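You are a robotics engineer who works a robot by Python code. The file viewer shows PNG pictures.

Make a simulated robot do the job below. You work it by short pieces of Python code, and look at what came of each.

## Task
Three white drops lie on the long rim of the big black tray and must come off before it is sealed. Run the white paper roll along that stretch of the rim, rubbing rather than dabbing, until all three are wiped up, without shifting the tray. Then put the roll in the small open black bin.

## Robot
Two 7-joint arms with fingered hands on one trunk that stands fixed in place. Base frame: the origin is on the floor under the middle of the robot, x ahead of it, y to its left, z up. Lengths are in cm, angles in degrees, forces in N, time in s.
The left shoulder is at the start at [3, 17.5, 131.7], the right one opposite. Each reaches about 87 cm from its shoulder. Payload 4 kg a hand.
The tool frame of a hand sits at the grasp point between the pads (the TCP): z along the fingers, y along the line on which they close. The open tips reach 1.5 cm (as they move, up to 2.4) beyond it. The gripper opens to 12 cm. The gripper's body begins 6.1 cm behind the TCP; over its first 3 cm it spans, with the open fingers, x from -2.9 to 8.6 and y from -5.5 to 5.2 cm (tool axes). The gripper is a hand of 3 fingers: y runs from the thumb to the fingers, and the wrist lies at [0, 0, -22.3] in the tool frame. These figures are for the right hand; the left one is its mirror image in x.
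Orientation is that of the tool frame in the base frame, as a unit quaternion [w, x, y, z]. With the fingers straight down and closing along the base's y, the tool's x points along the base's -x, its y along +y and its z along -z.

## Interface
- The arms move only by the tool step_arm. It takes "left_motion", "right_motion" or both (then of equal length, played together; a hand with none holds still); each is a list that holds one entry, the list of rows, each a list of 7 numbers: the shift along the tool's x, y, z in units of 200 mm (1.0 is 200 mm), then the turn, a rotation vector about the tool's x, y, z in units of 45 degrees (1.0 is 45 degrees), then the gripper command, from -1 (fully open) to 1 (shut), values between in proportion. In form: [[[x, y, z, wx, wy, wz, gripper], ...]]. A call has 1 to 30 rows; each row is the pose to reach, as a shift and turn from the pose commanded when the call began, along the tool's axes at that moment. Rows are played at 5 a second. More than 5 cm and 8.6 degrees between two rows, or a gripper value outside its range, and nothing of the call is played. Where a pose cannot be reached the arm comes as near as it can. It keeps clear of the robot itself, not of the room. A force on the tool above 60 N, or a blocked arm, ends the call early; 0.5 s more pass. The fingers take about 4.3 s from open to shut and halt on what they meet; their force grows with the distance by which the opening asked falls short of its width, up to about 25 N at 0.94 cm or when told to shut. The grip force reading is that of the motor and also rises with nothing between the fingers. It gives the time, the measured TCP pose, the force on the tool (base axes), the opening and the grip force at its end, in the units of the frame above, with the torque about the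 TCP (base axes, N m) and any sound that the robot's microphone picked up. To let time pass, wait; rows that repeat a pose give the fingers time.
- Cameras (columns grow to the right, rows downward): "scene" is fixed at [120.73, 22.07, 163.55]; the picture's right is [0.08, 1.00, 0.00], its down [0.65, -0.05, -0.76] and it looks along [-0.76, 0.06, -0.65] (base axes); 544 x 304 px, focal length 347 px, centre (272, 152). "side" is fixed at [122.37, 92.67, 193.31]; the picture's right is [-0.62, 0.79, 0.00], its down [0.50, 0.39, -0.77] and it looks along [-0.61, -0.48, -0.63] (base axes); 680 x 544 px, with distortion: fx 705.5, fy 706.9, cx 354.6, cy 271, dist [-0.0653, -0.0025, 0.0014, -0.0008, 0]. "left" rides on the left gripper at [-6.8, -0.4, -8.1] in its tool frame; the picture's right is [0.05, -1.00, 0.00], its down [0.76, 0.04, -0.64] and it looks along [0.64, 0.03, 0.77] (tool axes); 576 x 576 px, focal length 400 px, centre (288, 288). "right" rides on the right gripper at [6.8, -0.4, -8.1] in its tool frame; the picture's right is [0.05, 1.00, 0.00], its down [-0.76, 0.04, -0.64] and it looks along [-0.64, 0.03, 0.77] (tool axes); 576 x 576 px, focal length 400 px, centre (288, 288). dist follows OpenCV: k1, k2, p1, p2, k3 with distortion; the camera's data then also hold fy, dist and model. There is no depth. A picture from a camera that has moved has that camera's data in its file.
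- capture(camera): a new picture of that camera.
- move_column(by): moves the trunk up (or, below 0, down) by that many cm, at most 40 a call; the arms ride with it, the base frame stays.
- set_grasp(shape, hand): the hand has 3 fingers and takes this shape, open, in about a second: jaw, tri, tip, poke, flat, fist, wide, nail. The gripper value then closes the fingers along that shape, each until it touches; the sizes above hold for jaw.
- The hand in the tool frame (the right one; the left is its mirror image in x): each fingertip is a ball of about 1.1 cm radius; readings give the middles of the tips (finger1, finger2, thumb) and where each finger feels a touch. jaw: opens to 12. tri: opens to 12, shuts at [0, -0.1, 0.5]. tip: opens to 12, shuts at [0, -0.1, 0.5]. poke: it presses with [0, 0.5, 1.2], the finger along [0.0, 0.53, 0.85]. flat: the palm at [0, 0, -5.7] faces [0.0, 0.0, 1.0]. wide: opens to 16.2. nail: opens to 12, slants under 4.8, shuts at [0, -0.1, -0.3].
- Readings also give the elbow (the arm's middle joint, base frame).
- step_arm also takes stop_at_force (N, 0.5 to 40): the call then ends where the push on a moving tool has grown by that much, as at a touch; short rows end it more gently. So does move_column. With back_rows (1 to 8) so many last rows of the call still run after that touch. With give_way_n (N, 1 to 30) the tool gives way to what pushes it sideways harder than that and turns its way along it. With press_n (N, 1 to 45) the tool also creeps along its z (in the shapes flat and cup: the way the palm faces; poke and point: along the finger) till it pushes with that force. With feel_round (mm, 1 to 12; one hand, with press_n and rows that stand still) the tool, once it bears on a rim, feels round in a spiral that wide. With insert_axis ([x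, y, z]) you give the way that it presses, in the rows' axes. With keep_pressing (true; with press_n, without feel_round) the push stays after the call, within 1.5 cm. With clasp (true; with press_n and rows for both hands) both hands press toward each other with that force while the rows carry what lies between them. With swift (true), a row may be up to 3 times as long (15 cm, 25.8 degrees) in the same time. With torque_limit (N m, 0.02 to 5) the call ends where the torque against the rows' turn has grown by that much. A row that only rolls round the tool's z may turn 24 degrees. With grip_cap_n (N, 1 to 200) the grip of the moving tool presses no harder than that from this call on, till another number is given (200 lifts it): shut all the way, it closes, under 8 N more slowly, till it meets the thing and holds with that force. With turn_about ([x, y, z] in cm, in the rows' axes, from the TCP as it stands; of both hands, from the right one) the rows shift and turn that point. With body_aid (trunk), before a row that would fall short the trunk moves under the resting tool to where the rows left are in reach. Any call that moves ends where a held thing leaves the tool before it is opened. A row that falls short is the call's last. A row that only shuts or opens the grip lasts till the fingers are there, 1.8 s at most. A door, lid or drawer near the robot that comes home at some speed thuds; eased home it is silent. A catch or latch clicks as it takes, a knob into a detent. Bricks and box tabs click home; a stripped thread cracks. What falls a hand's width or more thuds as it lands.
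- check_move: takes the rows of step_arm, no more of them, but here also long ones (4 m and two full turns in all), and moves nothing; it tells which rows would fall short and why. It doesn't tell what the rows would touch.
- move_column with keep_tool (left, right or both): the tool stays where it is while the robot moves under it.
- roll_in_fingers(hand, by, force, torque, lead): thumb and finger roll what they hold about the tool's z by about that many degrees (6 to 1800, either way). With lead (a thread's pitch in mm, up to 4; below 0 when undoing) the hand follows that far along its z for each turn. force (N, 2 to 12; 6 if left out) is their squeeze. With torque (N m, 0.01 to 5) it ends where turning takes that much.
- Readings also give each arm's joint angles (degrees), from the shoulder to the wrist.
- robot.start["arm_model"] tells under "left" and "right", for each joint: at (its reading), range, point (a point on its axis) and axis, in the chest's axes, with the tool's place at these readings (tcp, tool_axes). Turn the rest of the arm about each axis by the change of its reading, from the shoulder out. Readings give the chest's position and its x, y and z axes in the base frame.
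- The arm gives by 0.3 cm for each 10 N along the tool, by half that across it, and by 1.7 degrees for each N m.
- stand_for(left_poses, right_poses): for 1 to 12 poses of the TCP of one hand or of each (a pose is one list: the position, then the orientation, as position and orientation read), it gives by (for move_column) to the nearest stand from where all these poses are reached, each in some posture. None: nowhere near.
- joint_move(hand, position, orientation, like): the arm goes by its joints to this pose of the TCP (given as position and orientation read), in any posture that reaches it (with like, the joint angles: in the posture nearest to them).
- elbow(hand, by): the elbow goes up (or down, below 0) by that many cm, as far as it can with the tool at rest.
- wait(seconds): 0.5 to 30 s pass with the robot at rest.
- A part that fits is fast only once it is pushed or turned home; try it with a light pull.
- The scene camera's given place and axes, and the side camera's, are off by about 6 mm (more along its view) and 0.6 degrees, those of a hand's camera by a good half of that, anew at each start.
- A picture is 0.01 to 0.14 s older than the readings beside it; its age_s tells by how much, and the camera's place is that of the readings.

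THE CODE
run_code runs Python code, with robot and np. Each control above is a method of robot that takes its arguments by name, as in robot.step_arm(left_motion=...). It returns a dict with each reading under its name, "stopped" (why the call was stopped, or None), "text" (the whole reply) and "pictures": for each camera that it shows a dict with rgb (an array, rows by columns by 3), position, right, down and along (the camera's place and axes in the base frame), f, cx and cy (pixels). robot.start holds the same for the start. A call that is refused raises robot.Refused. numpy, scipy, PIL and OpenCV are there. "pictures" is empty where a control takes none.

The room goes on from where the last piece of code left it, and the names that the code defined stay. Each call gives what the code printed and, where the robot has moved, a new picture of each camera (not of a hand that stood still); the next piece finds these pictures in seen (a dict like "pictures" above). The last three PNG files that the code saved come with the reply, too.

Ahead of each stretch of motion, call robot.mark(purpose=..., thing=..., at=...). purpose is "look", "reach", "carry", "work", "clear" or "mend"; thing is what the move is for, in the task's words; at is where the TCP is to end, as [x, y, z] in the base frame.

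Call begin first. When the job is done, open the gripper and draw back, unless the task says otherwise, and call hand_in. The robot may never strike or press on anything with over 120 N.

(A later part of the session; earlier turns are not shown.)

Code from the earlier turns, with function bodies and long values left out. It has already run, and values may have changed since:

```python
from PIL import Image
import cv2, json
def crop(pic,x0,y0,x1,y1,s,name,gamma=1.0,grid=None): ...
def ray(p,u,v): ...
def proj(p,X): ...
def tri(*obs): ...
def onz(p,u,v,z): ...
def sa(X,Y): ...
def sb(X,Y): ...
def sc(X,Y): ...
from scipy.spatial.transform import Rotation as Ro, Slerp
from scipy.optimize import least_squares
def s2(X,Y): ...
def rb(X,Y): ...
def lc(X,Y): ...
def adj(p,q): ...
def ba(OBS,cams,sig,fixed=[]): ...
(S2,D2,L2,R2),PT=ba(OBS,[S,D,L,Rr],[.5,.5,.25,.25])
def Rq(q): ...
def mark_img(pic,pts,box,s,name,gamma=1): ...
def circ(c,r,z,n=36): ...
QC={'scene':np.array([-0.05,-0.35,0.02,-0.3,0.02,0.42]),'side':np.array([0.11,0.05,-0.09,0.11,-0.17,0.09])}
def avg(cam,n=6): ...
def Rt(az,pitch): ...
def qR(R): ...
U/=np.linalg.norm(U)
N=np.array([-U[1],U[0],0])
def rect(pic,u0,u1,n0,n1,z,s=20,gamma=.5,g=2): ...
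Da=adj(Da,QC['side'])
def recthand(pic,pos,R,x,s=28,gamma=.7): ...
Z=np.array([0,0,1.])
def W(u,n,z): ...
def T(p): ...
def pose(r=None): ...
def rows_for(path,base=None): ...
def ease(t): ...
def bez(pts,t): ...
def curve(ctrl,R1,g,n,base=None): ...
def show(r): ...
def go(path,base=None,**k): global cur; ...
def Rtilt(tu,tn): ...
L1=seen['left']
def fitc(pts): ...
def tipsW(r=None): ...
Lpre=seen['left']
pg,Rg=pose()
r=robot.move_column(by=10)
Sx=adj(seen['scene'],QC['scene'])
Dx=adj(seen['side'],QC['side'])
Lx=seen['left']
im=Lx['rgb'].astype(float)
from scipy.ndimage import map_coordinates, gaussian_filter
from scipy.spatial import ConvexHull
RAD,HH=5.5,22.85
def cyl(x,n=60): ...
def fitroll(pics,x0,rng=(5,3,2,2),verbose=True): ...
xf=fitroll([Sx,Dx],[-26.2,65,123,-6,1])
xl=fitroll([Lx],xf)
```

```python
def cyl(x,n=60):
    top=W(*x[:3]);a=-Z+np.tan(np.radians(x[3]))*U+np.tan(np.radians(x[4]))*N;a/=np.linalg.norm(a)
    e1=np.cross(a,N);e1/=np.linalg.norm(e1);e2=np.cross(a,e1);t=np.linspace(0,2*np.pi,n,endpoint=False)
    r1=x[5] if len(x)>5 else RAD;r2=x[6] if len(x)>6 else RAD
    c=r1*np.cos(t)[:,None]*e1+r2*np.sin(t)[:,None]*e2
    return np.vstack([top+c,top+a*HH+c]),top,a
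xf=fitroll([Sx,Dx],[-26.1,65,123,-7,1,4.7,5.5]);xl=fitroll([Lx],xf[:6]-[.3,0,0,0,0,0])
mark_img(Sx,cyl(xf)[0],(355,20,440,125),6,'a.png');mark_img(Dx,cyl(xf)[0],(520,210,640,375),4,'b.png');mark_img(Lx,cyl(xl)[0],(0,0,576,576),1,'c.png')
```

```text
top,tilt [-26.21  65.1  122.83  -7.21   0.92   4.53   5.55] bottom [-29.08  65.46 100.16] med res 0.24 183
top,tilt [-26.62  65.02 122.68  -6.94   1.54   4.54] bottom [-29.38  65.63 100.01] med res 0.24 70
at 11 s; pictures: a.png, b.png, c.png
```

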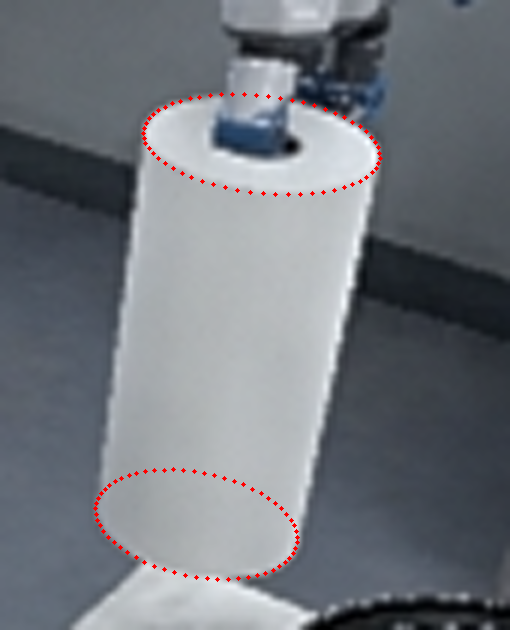

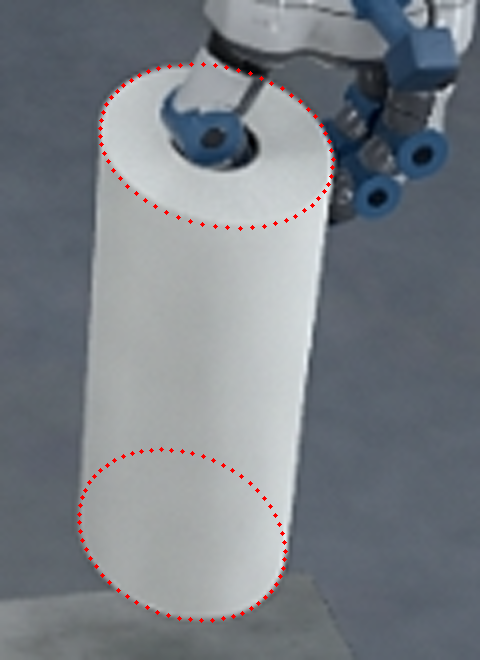

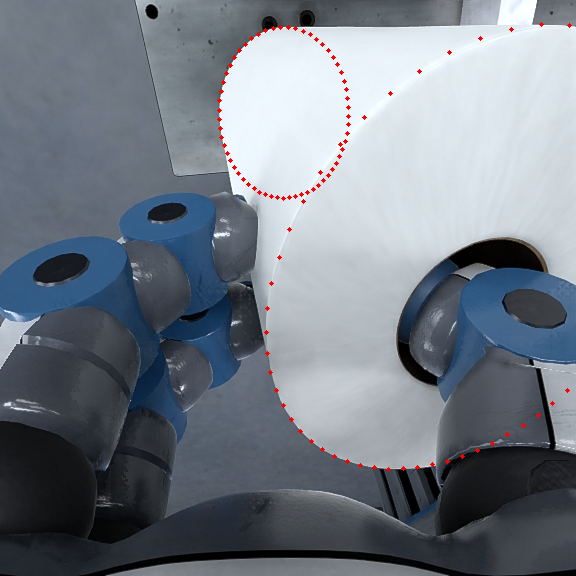

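```python
def inhand(bottom,tu,tn):
    p,R=pose();a=-Z+np.tan(np.radians(tu))*U+np.tan(np.radians(tn))*N;a/=np.linalg.norm(a)
    ax=np.cross(a,-Z);Rc=Ro.from_rotvec(ax/np.linalg.norm(ax)*np.arcsin(np.linalg.norm(ax))).as_matrix()
    return R.T@(W(*bottom)-p),Rc@R
bt,RV=inhand((-29.2,65.55,100.1),-7,1.5)
def tcp(u,n,z): return W(u,n,z)-RV@bt
e=tcp(-10,74.1,98.7);print(bt,T(e))
robot.mark(purpose='carry',thing='white paper roll',at=[float(a) for a in e])
r=go(curve([tcp(-11,74,101.5),e],RV,1.,14))
def look(x0,save=True):
    global Sx,Dx,Lx
    Sx=adj(robot.capture(camera='scene')['pictures']['scene'],QC['scene']);Dx=adj(robot.capture(camera='side')['pictures']['side'],QC['side']);Lx=robot.capture(camera='left')['pictures']['left']
    xf=fitroll([Sx,Dx],x0,(8,5,3,2,2));xl=fitroll([Lx],xf[:6]-[.3,0,0,0,0,0])
    if save:
        for p,nm,s in((Sx,'a.png',4),(Dx,'b.png',3)):
            uv=proj(p,cyl(xf)[0]);lo=np.maximum(uv.min(0)-[90,30],0).astype(int);hi=(uv.max(0)+[90,50]).astype(int)
            mark_img(p,cyl(xf,24)[0],(*lo,*hi),s,nm)
    return xf,xl
xf,xl=look([-10,74.1,121.5,0,0,4.55,5.5])
```

```text
[ 2.36 -0.09 20.49] [-14.01  74.19 118.93]
stopped: None
t: 15.2
left_position: [42.59, 62.2, 119.16]
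left_orientation: [0.088, -0.384, 0.917, -0.069]
left_ft_force: [0.6, 0.3, -1.4]
left_ft_torque: [0.07, 0.03, 0.0]
left_finger_gap: 2.45
left_grasp_force: 24.7
left_shape: jaw
left_fingertips: [[-1.68, 1.61, 0.32], [1.58, 1.63, 0.32], [0.05, -2.73, 0.29]]
left_touch: [[-1.37, 0.74, 0.5], [1.23, 0.82, 0.69], [0.07, -1.9, 0.07]]
left_joint angles: [39.4, 45.1, -22.4, 66.0, 20.3, 51.4, 70.4]
left_elbow: [22.24, 40.84, 155.55]
left joints allow a turn about the tool's z of: [280.0, -120.0]
trunk travel left (down, up): [-47.9, 6.1]
chest position: [0.02, -0.01, 141.7]
TCP unz [-14.18  74.04 119.16] F unz [ 0.21  0.64 -1.4 ] M unz [0.03 0.07 0.  ]
top,tilt [-10.18  74.29 121.69  -0.78  -1.59   4.56   5.59] bottom [-10.49  73.65  98.85] med res 0.24 185
top,tilt [-10.24  74.15 121.34  -0.52  -0.68   4.84] bottom [-10.44  73.88  98.49] med res 0.67 70
at 15 s; pictures: scene, left, side, a.png, b.png
```

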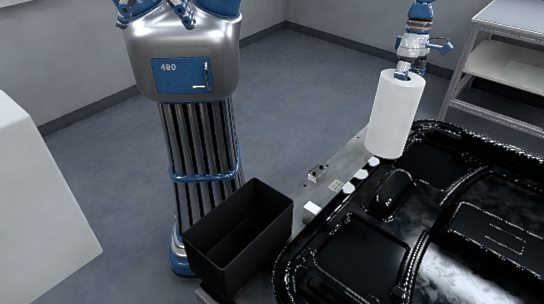

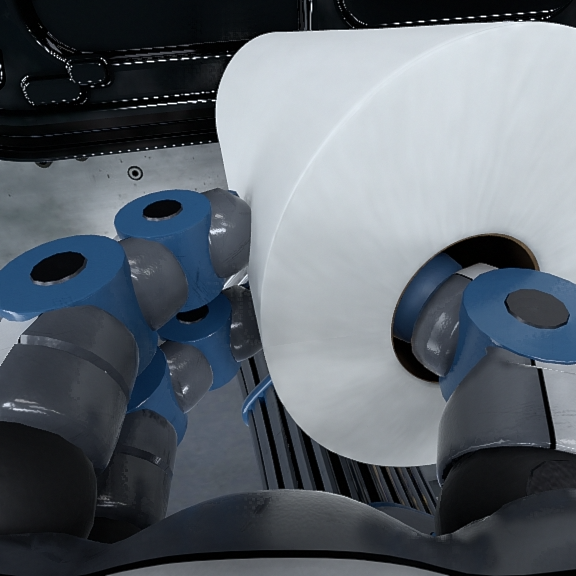

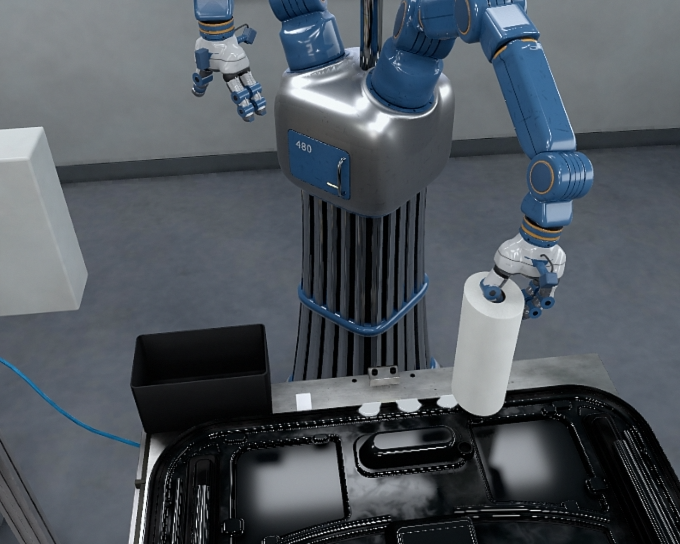

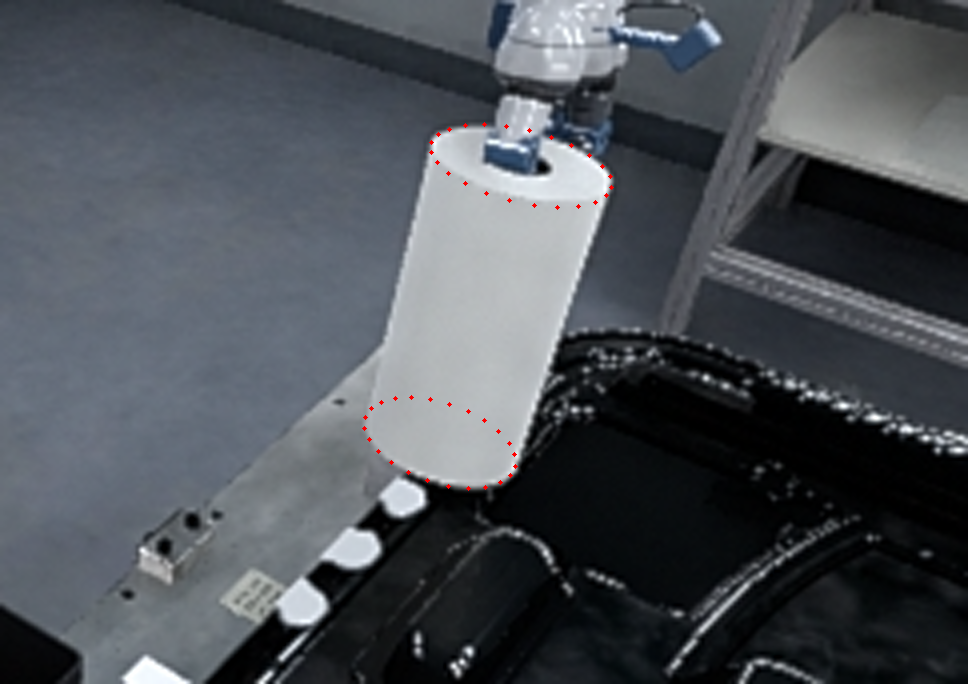

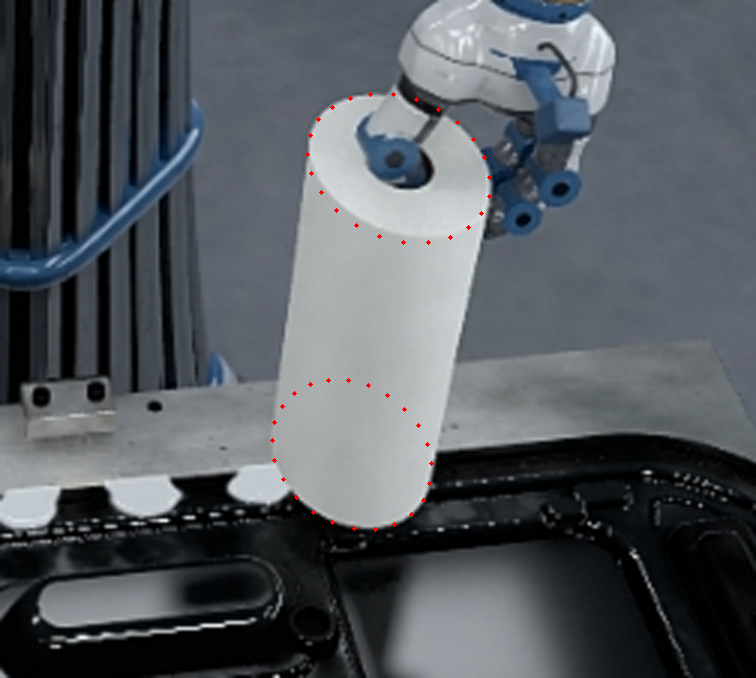

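```python
p,R=pose()
e=p-2.4*Z+0.3*N
robot.mark(purpose='work',thing='white drops on the rim of the black tray',at=[float(a) for a in e])
r=go([(p+(e-p)*i/10,R,1.) for i in range(1,11)],stop_at_force=2.5)
xf,xl=look([-10.2,74.4,120,0,-1,4.55,5.5])
```

```text
stopped: stopped in row 10 (left hand): the force on the tool changed by as much as was asked; the commanded pose now lies on the row's line, as far along as the tool got
t: 17.6
left_position: [43.02, 62.37, 117.39]
left_orientation: [0.088, -0.384, 0.917, -0.069]
left_ft_force: [-0.5, -0.9, -1.0]
left_ft_torque: [0.08, 0.08, 0.02]
left_finger_gap: 2.45
left_grasp_force: 24.8
left_shape: jaw
left_fingertips: [[-1.48, 1.62, 0.36], [1.58, 1.63, 0.32], [0.05, -2.73, 0.29]]
left_touch: [[-1.48, 0.83, 0.49], [1.36, 0.76, 0.49], [0.09, -1.88, 0.15]]
left_joint angles: [40.1, 47.3, -22.0, 64.7, 20.8, 50.5, 70.2]
left_elbow: [22.58, 41.37, 154.36]
left joints allow a turn about the tool's z of: [280.0, -120.0]
trunk travel left (down, up): [-47.9, 6.1]
chest position: [0.01, -0.0, 141.7]
stopped in row 10 (left hand): the force on the tool changed by as much as was asked; the commanded pose now lies on the row's line, as far along as the tool got
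TCP unz [-14.    74.46 117.39] F unz [ 0.29 -0.99 -1.  ] M unz [-0.    0.11  0.02]
top,tilt [-10.14  74.54 120.04  -0.94  -1.67   4.56   5.59] bottom [-10.51  73.88  97.2 ] med res 0.24 182
top,tilt [-10.59  74.37 119.73  -0.51  -0.88   4.43] bottom [-10.79  74.02  96.88] med res 0.29 67
at 18 s; pictures: scene, left, side, a.png, b.png
```

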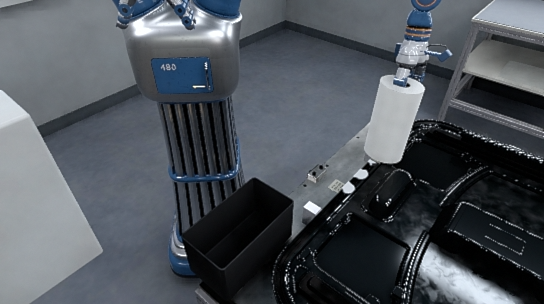

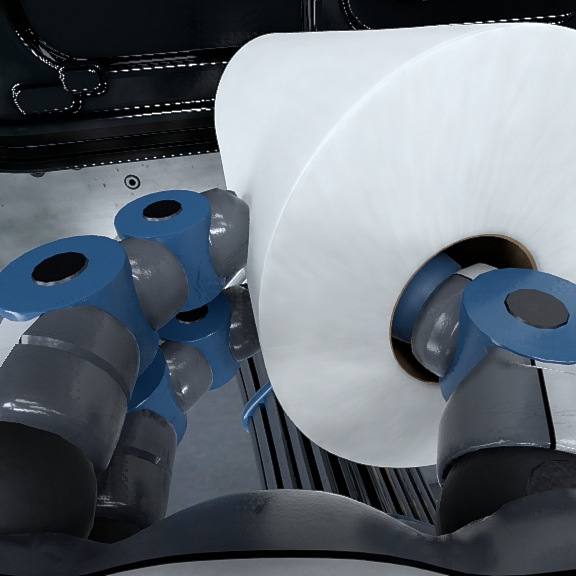

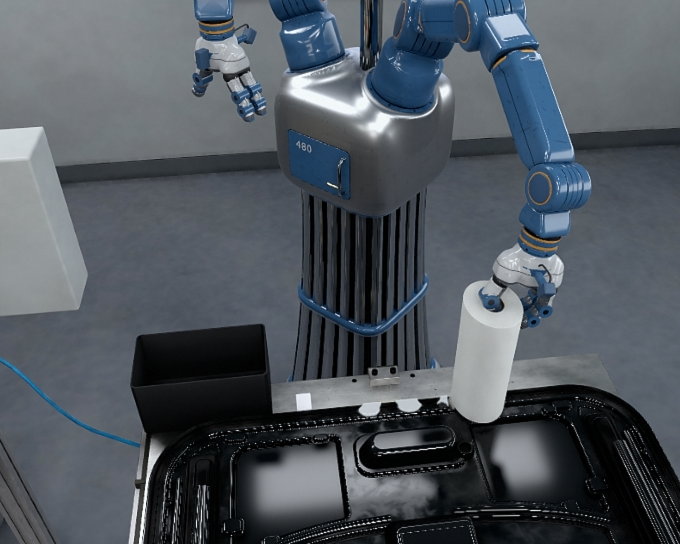

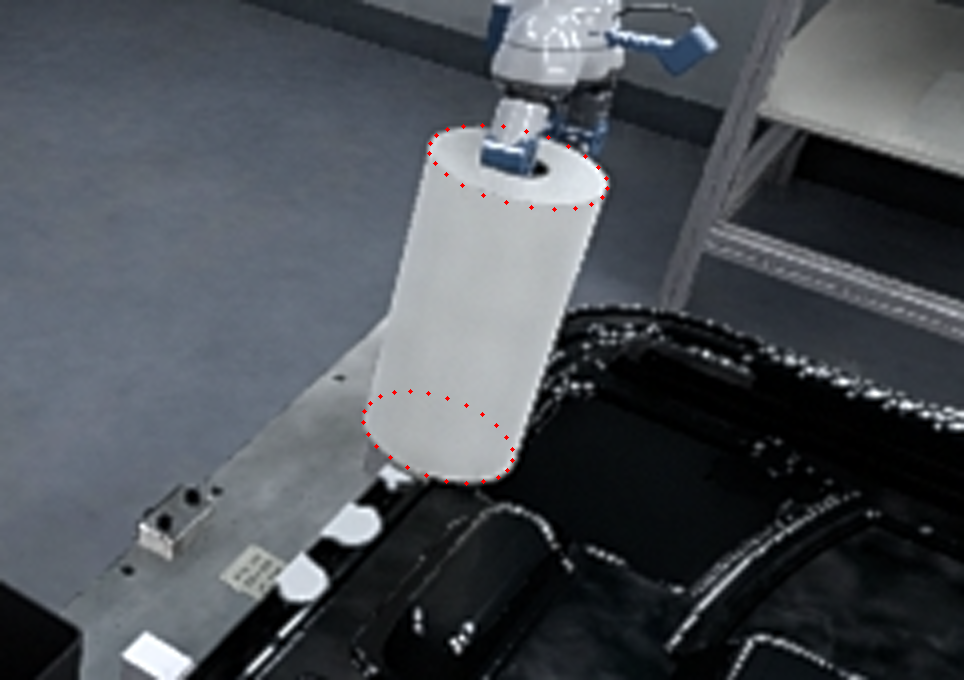

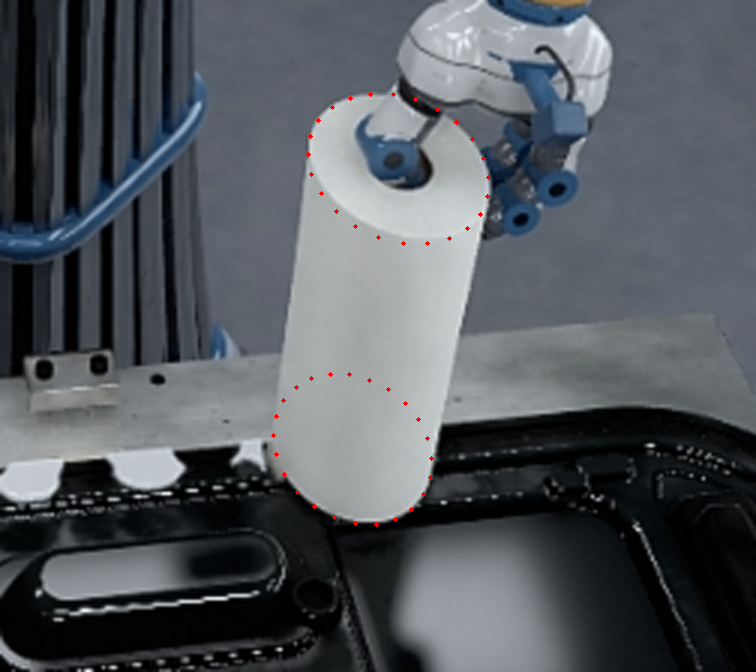

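```python
p,R=pose()
e=p+23*U
def stroke(p,e,R,n):
    w=np.minimum(1,np.minimum(np.arange(1,n+1)/5,np.arange(n,0,-1)/3));s=np.cumsum(w)/w.sum()
    return [(p+(e-p)*t,R,1.) for t in s]
path=stroke(p,e,R,28)
print(robot.check_move(left_motion=rows_for(path))['text'])
robot.mark(purpose='work',thing='white drops on the rim of the black tray',at=[float(a) for a in e])
r=go(path,press_n=4)
xf,xl=look([12.8,74.5,120,-3,-1,4.55,5.5])
```

```text
every row is in reach
left fingertips at the last pose, as now bent (base frame): [[59.1, 48.0, 116.7], [57.0, 45.8, 116.5], [61.0, 44.0, 117.5]]
stopped: None
t: 23.6
left_position: [59.03, 45.91, 117.19]
left_orientation: [0.088, -0.383, 0.917, -0.067]
left_ft_force: [-0.7, 0.1, -0.5]
left_ft_torque: [0.1, 0.12, -0.01]
left_finger_gap: 2.55
left_grasp_force: 25.1
left_shape: jaw
left_fingertips: [[-1.58, 1.68, 0.44], [1.48, 1.67, 0.34], [-0.03, -2.66, 0.17]]
left_touch: [[-1.3, 0.91, 0.47], [1.42, 0.92, 0.64], [0.16, -1.82, -0.02]]
left_joint angles: [17.0, 56.8, -26.6, 58.9, 18.1, 48.9, 94.9]
left_elbow: [30.78, 32.23, 152.8]
left joints allow a turn about the tool's z of: [300.0, -90.0]
trunk travel left (down, up): [-47.9, 6.1]
chest position: [0.01, -0.02, 141.7]
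TCP unz [  8.96  74.24 117.19] F unz [-0.56 -0.43 -0.5 ] M unz [-0.01  0.16 -0.01]
top,tilt [ 12.43  74.43 120.09   0.49  -0.42   4.59   5.6 ] bottom [12.63 74.26 97.24] med res 0.24 185
top,tilt [ 12.31  74.21 119.78   0.51   0.25   4.55] bottom [12.52 74.31 96.93] med res 0.39 74
at 24 s; pictures: scene, left, side, a.png, b.png
```

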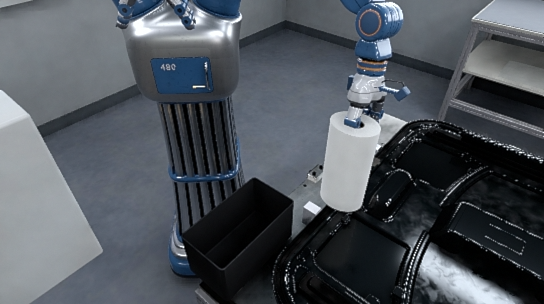

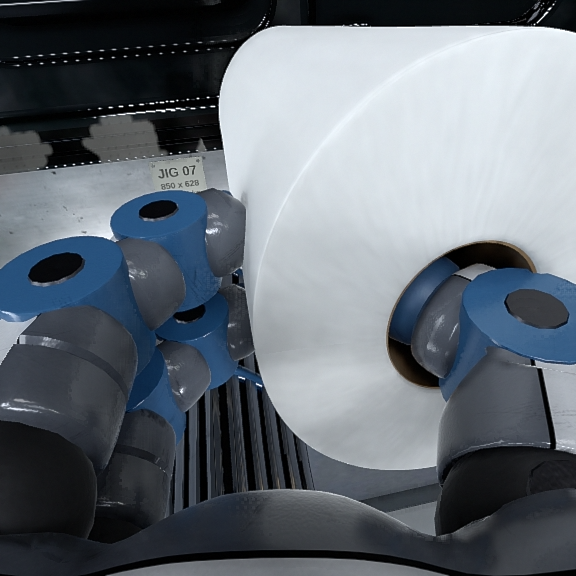

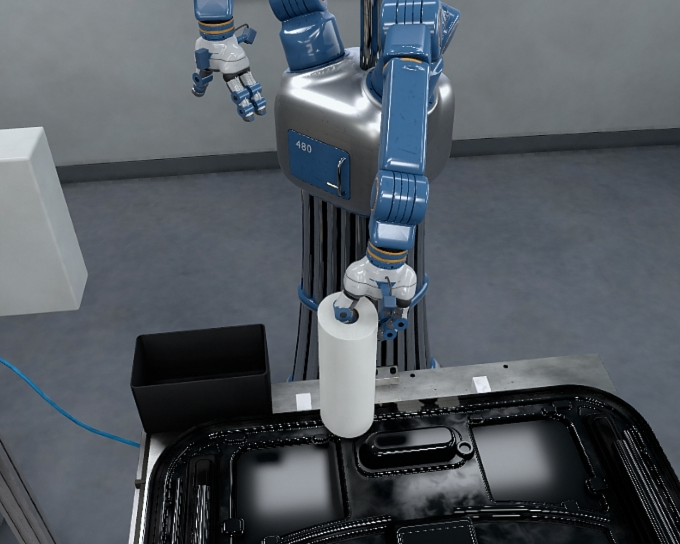

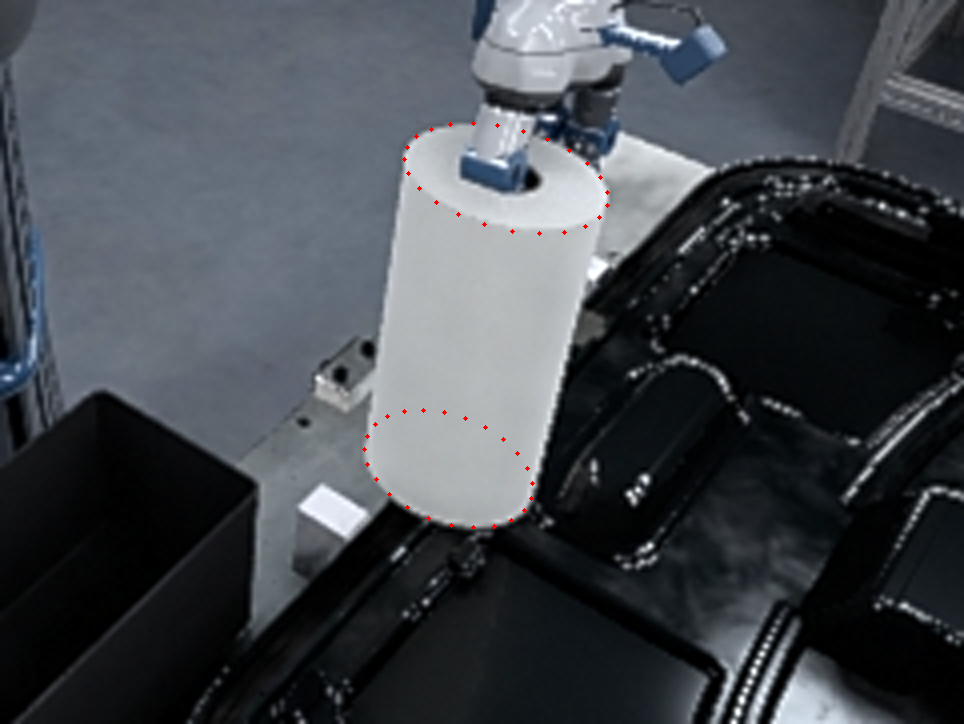

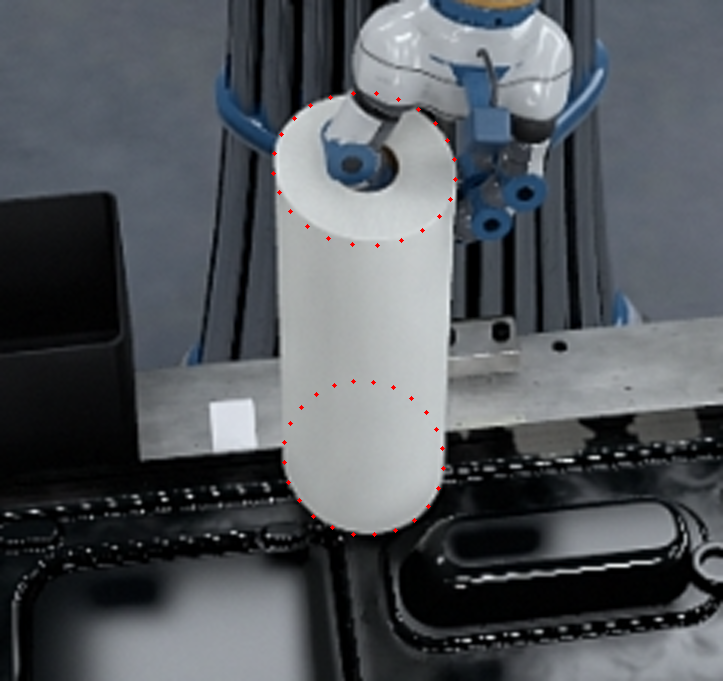

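```python
Lw1=Lx;Dw1=Dx
p,R=pose()
e=p-23*U+0.1*N
robot.mark(purpose='work',thing='white drops on the rim of the black tray',at=[float(a) for a in e])
r=go(stroke(p,e,R,24),press_n=5)
xf,xl=look([-10.4,74.5,120,1,0,4.55,5.5],save=False)
Image.fromarray(np.vstack([rect(q,-24,26,69,80,97.2) for q in(Da,Dw1,Dx,Sx)])).save('a.png')
```

```text
stopped: None
t: 28.9
left_position: [43.41, 62.15, 117.11]
left_orientation: [0.098, -0.382, 0.915, -0.08]
left_ft_force: [1.2, -2.1, 8.9]
left_ft_torque: [-0.44, -0.54, 0.0]
left_finger_gap: 2.65
left_grasp_force: 25.0
left_shape: jaw
left_fingertips: [[-1.51, 1.85, 0.53], [1.52, 1.9, 0.47], [-0.03, -2.81, 0.19]]
left_touch: [[-1.29, 1.09, 0.49], [1.29, 1.11, 0.55], [0.02, -1.96, 0.18]]
left_joint angles: [41.2, 48.0, -20.9, 63.9, 22.5, 50.6, 68.9]
left_elbow: [22.6, 42.28, 153.98]
left joints allow a turn about the tool's z of: [280.0, -120.0]
trunk travel left (down, up): [-47.9, 6.1]
chest position: [0.04, -0.14, 141.73]
TCP unz [-13.57  74.58 117.11] F unz [ 2.34 -0.63  8.9 ] M unz [ 0.07 -0.69  0.  ]
top,tilt [-10.03  74.38 120.56  14.31   3.44   5.48   5.55] bottom [-4.39 75.71 98.46] med res 0.24 208
top,tilt [-10.53  74.37 120.37  14.69   4.04   5.33] bottom [-4.75 75.92 98.32] med res 0.28 55
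at 29 s; pictures: scene, left, side, a.png
```

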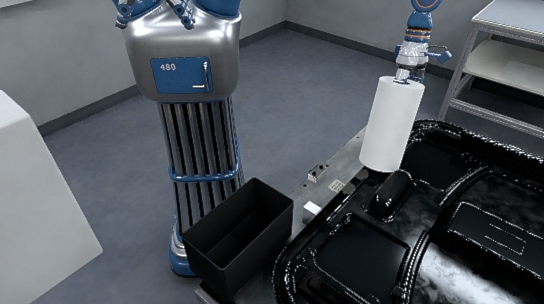

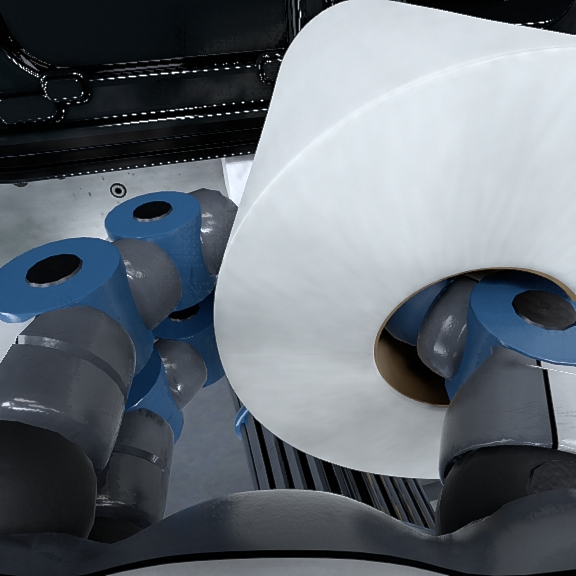

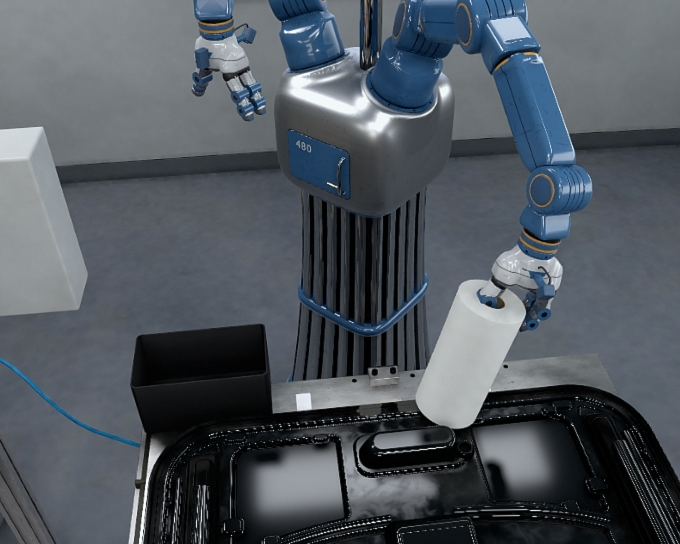

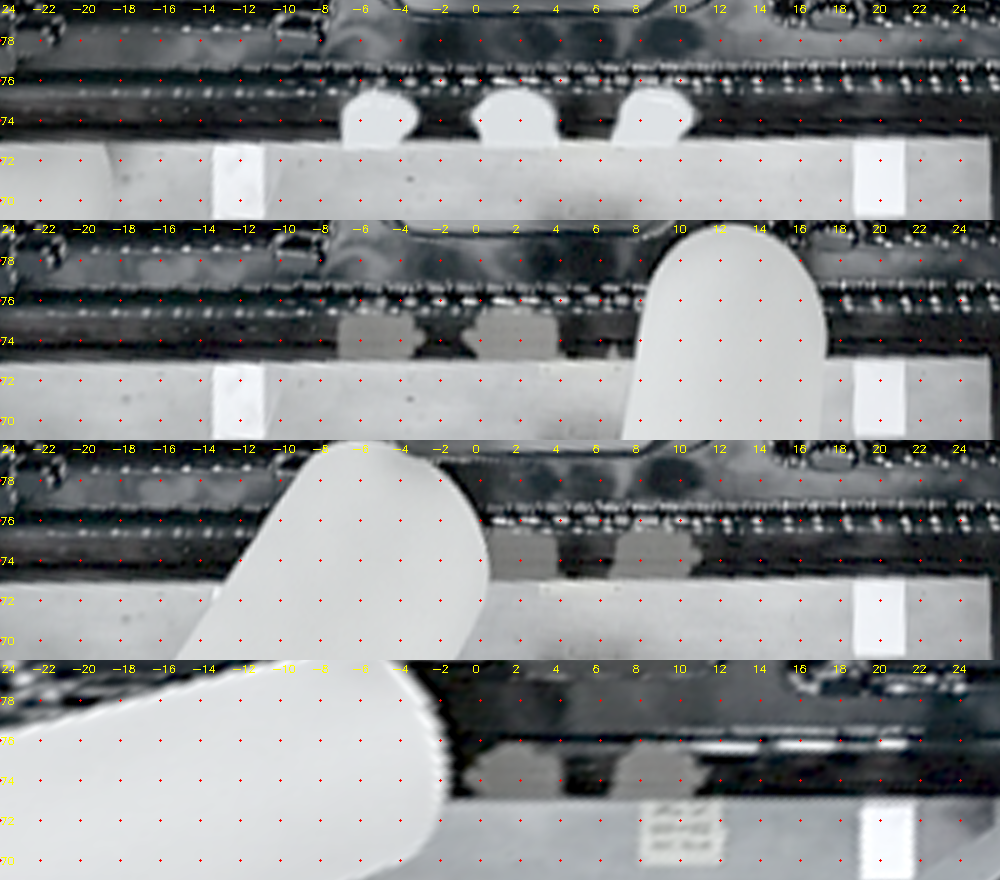

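```python
Dw2=Dx;Sw2=Sx
def samp(p,u,n=74.3,z=97.2,du=1.0,dn=.6):
    X=np.array([W(u+a,n+b,z) for a in np.linspace(-du,du,7) for b in np.linspace(-dn,dn,5)]);uv=proj(p,X)
    return np.array([map_coordinates(p['rgb'][...,c].astype(float),uv[:,::-1].T,order=1).mean() for c in range(3)])
for nm,q in(('start',Da),('w1',Dw1),('w2',Dw2)):
    print(nm,[samp(q,u).round(0) for u in(-5,1.8,8.8,22)],samp(q,23,71).round(0))
a=cv2.cvtColor(Da['rgb'].astype(np.uint8),cv2.COLOR_RGB2GRAY).astype(np.float32);b=cv2.cvtColor(Dx['rgb'],cv2.COLOR_RGB2GRAY).astype(np.float32)
for box in((140,430,300,540),(520,400,670,540)):
    x0,y0,x1,y1=box;print(cv2.phaseCorrelate(a[y0:y1,x0:x1].copy(),b[y0:y1,x0:x1].copy()))
crop(Lw1,0,70,240,200,5,'a.png',.6)
crop(Dx,340,250,560,460,4,'b.png',.7)
```

```text
start [array([195., 202., 207.]), array([191., 199., 203.]), array([195., 202., 208.]), array([4., 4., 5.])] [135. 138. 141.]
w1 [array([71., 72., 70.]), array([85., 85., 83.]), array([170., 174., 175.]), array([3., 3., 4.])] [122. 126. 129.]
w2 [array([175., 178., 178.]), array([59., 59., 58.]), array([65., 66., 64.]), array([3., 4., 4.])] [125. 128. 132.]
((0.01165853688308971, 0.00979943318890264), 0.9144628854592641)
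((0.046104676398528, 0.010880985556553924), 0.9110953781781373)
at 29 s; pictures: a.png, b.png
```

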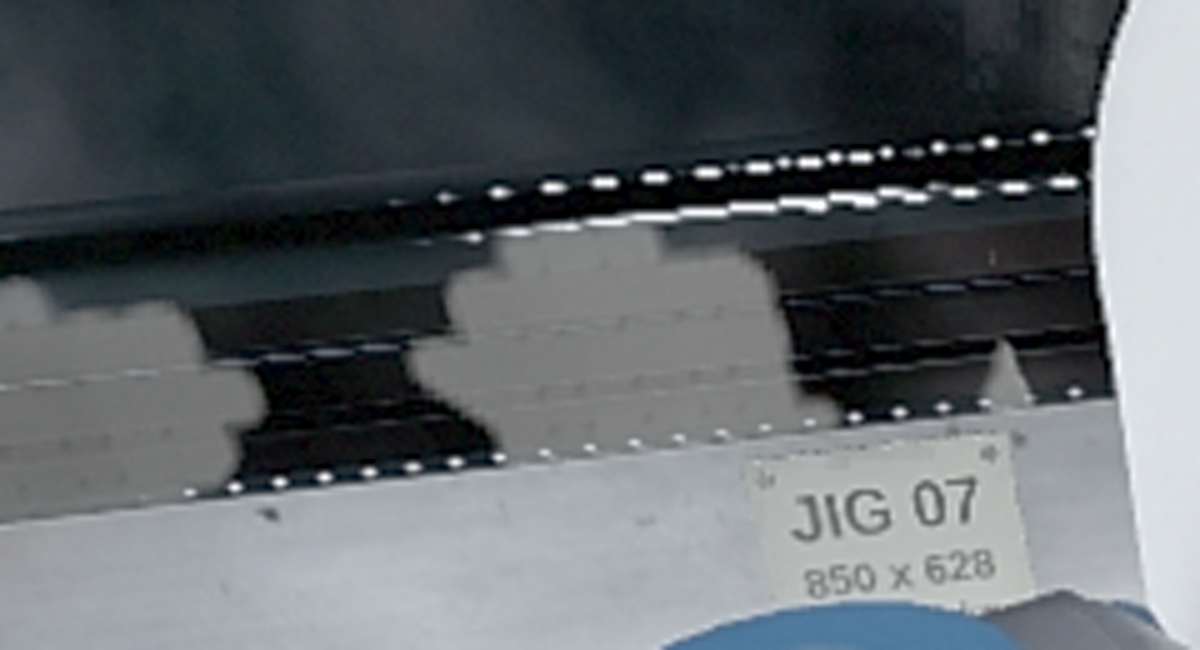

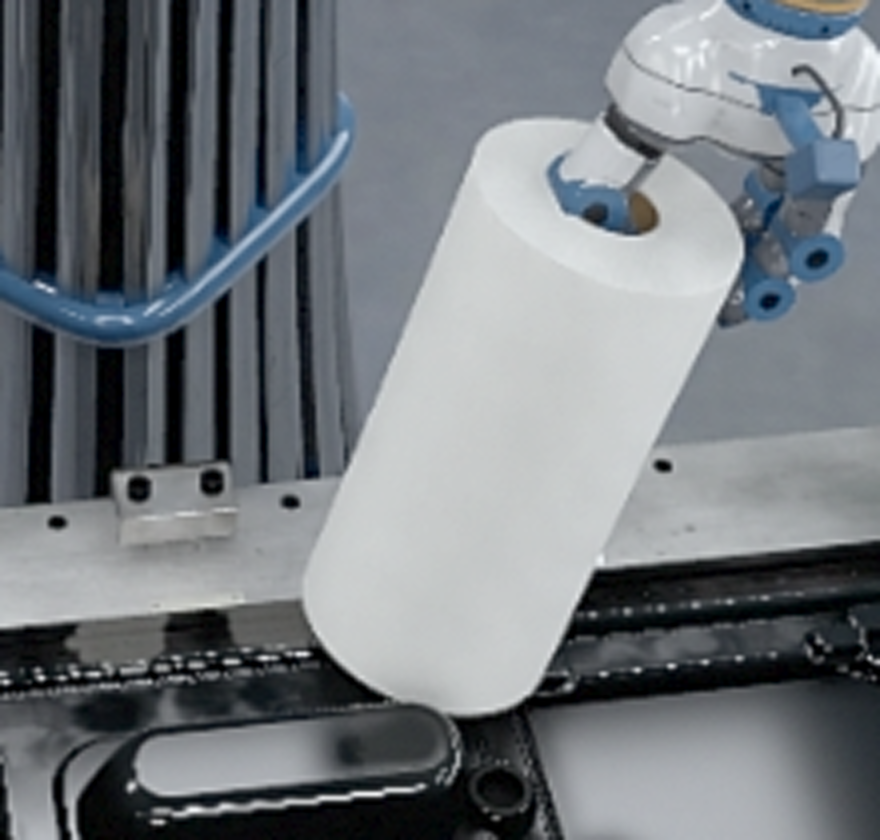

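```python
Rcmd=R
p,_=pose()
e=p+5.5*U-0.6*N+0.4*Z
robot.mark(purpose='work',thing='white drops on the rim of the black tray',at=[float(a) for a in e])
r=go(curve([p+2*U+0.55*Z,e],Rcmd,1.,7,base=(p,Rcmd)),base=(p,Rcmd))
xf,xl=look([-4.8,74,120.2,1,3,5,5.5])
print([samp(Dx,u).round(0) for u in(-5,2.8,8.8,22)],samp(Dx,23,71).round(0))
```

```text
stopped: None
t: 30.8
left_position: [46.46, 58.03, 117.37]
left_orientation: [0.089, -0.384, 0.917, -0.063]
left_ft_force: [-1.4, 0.5, 4.8]
left_ft_torque: [0.24, 0.22, 0.0]
left_finger_gap: 2.78
left_grasp_force: 25.5
left_shape: jaw
left_fingertips: [[-1.49, 1.63, 0.3], [1.28, 1.67, 0.26], [-0.03, -2.81, 0.19]]
left_touch: [[-1.18, 0.8, 0.48], [0.96, 1.04, 0.61], [-0.07, -1.98, 0.04]]
left_joint angles: [33.2, 47.3, -23.6, 68.3, 20.0, 47.0, 75.6]
left_elbow: [24.54, 39.19, 155.56]
left joints allow a turn about the tool's z of: [290.0, -110.0]
trunk travel left (down, up): [-47.9, 6.1]
chest position: [-0.04, -0.01, 141.68]
TCP unz [ -8.5   73.85 117.37] F unz [-1.34 -0.64  4.8 ] M unz [0.01 0.33 0.  ]
top,tilt [ -4.71  73.74 120.22   0.37   4.49   4.59   5.54] bottom [-4.56 75.53 97.44] med res 0.23 186
top,tilt [ -4.71  73.65 119.99   0.39   5.01   4.78] bottom [-4.55 75.65 97.23] med res 0.23 67
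[array([170., 173., 173.]), array([50., 50., 49.]), array([57., 58., 56.]), array([3., 3., 4.])] [123. 127. 131.]
at 31 s; pictures: scene, left, side, a.png, b.png
```

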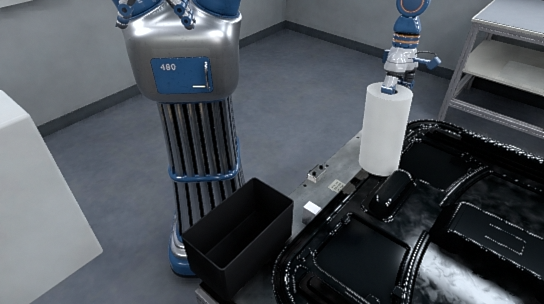

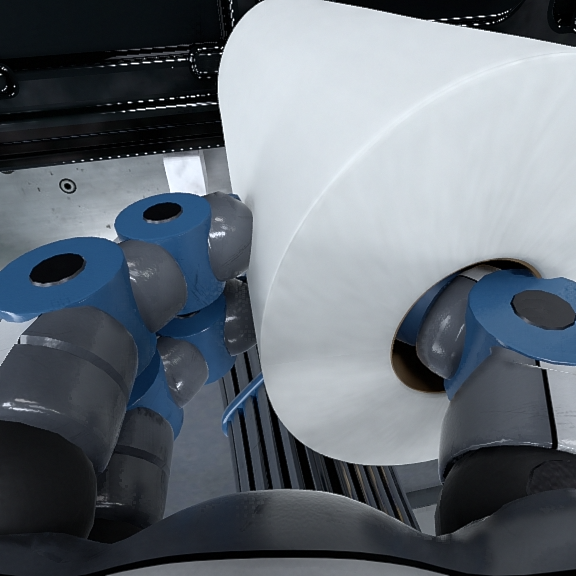

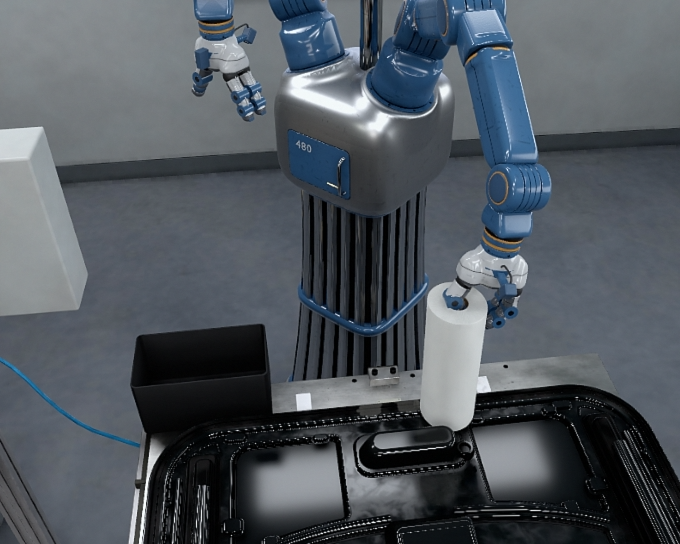

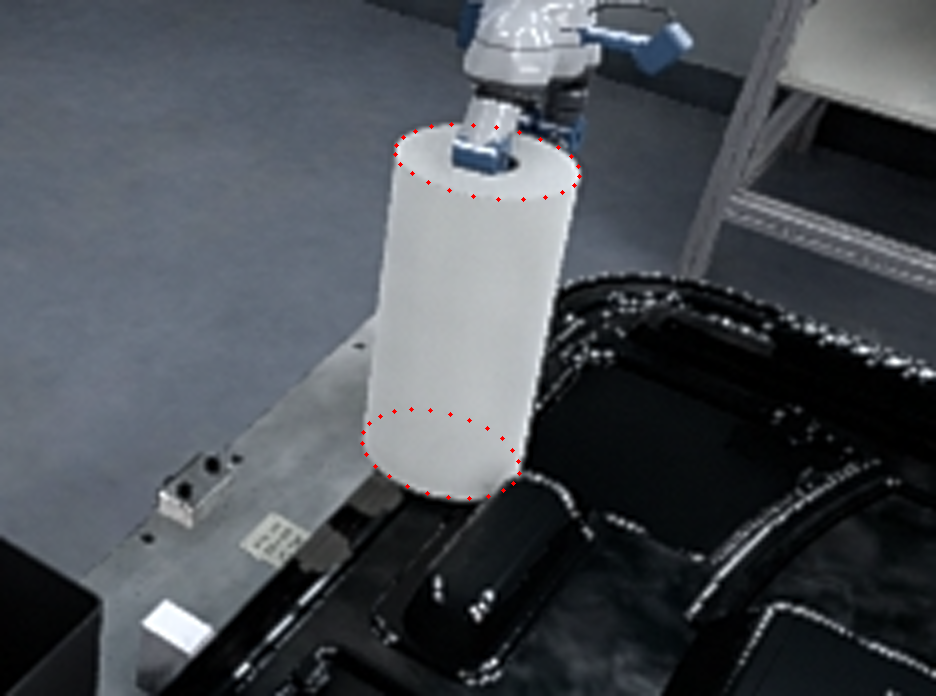

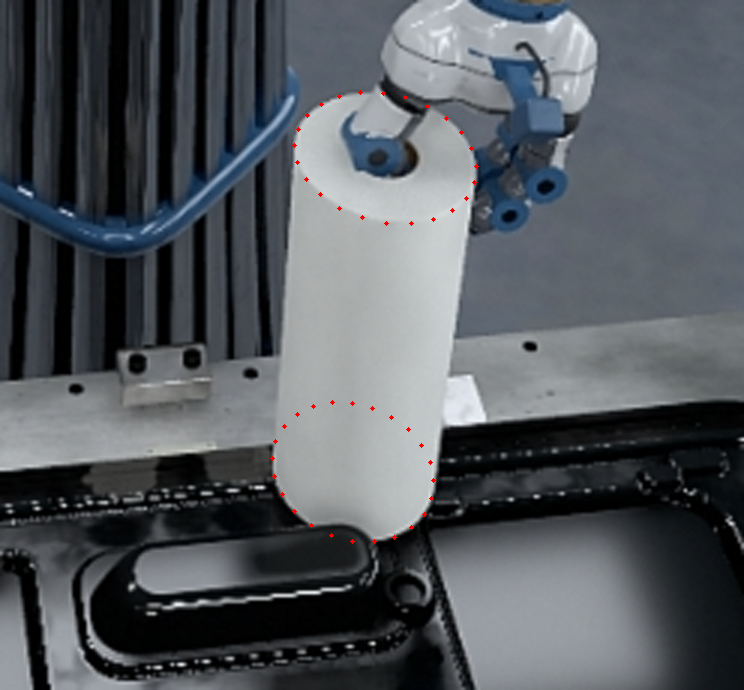

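```python
p,R=pose()
R2_=Ro.from_rotvec(-np.radians(4.7)*U).as_matrix()@Rcmd
print(T(Rcmd[:,2]),T(R2_[:,2]))
e=p+17.5*U+0.15*N-0.1*Z
base=(p,Rcmd);sl=Slerp([0,1],Ro.from_matrix([Rcmd,R2_]))
path=[(q,sl(min(1,(i+1)/6)).as_matrix(),1.) for i,(q,_,_) in enumerate(stroke(p,e,Rcmd,20))]
print(robot.check_move(left_motion=rows_for(path,base))['text'])
assert T(R2_[:,2])[1]<T(Rcmd[:,2])[1]
robot.mark(purpose='work',thing='white drops on the rim of the black tray',at=[float(a) for a in e])
r=go(path,base=base,press_n=4)
xf,xl=look([12.8,74,120.1,0,0,4.6,5.5])
print([samp(Dx,u).round(0) for u in(-5,1.8,8.8,22)],samp(Dx,23,71).round(0))
crop(Lx,0,70,240,200,4,'c.png',.6)
```

```text
[ 0.19  0.11 -0.98] [ 0.19  0.03 -0.98]
every row is in reach
left fingertips at the last pose, as now bent (base frame): [[59.0, 47.8, 116.3], [57.0, 45.8, 116.2], [61.1, 43.7, 117.2]]
stopped: None
t: 35.3
left_position: [58.92, 45.61, 117.17]
left_orientation: [0.051, -0.387, 0.917, -0.08]
left_ft_force: [0.0, 0.1, 0.5]
left_ft_torque: [0.16, 0.2, 0.0]
left_finger_gap: 2.63
left_grasp_force: 25.1
left_shape: jaw
left_fingertips: [[-1.49, 1.63, 0.3], [1.51, 1.77, 0.22], [0.01, -2.75, 0.21]]
left_touch: [[-1.26, 0.84, 0.56], [1.25, 0.99, 0.78], [-0.05, -1.95, 0.11]]
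left_joint angles: [18.6, 59.9, -26.3, 51.4, 18.0, 57.2, 96.7]
left_elbow: [31.4, 32.79, 150.78]
left joints allow a turn about the tool's z of: [290.0, -80.0]
trunk travel left (down, up): [-47.9, 6.1]
chest position: [0.01, 0.03, 141.68]
TCP unz [  9.09  73.95 117.17] F unz [-0.07  0.07  0.5 ] M unz [-0.03  0.25  0.  ]
top,tilt [ 12.67  74.11 119.95  -0.95  -0.33   4.6    5.57] bottom [12.3  73.98 97.1 ] med res 0.23 178
top,tilt [ 12.58  74.21 119.92  -1.11  -0.01   4.45] bottom [12.14 74.21 97.08] med res 0.32 57
[array([27., 28., 27.]), array([37., 38., 37.]), array([190., 195., 196.]), array([3., 3., 4.])] [122. 126. 129.]
at 35 s; pictures: scene, left, side, a.png, b.png, c.png
```

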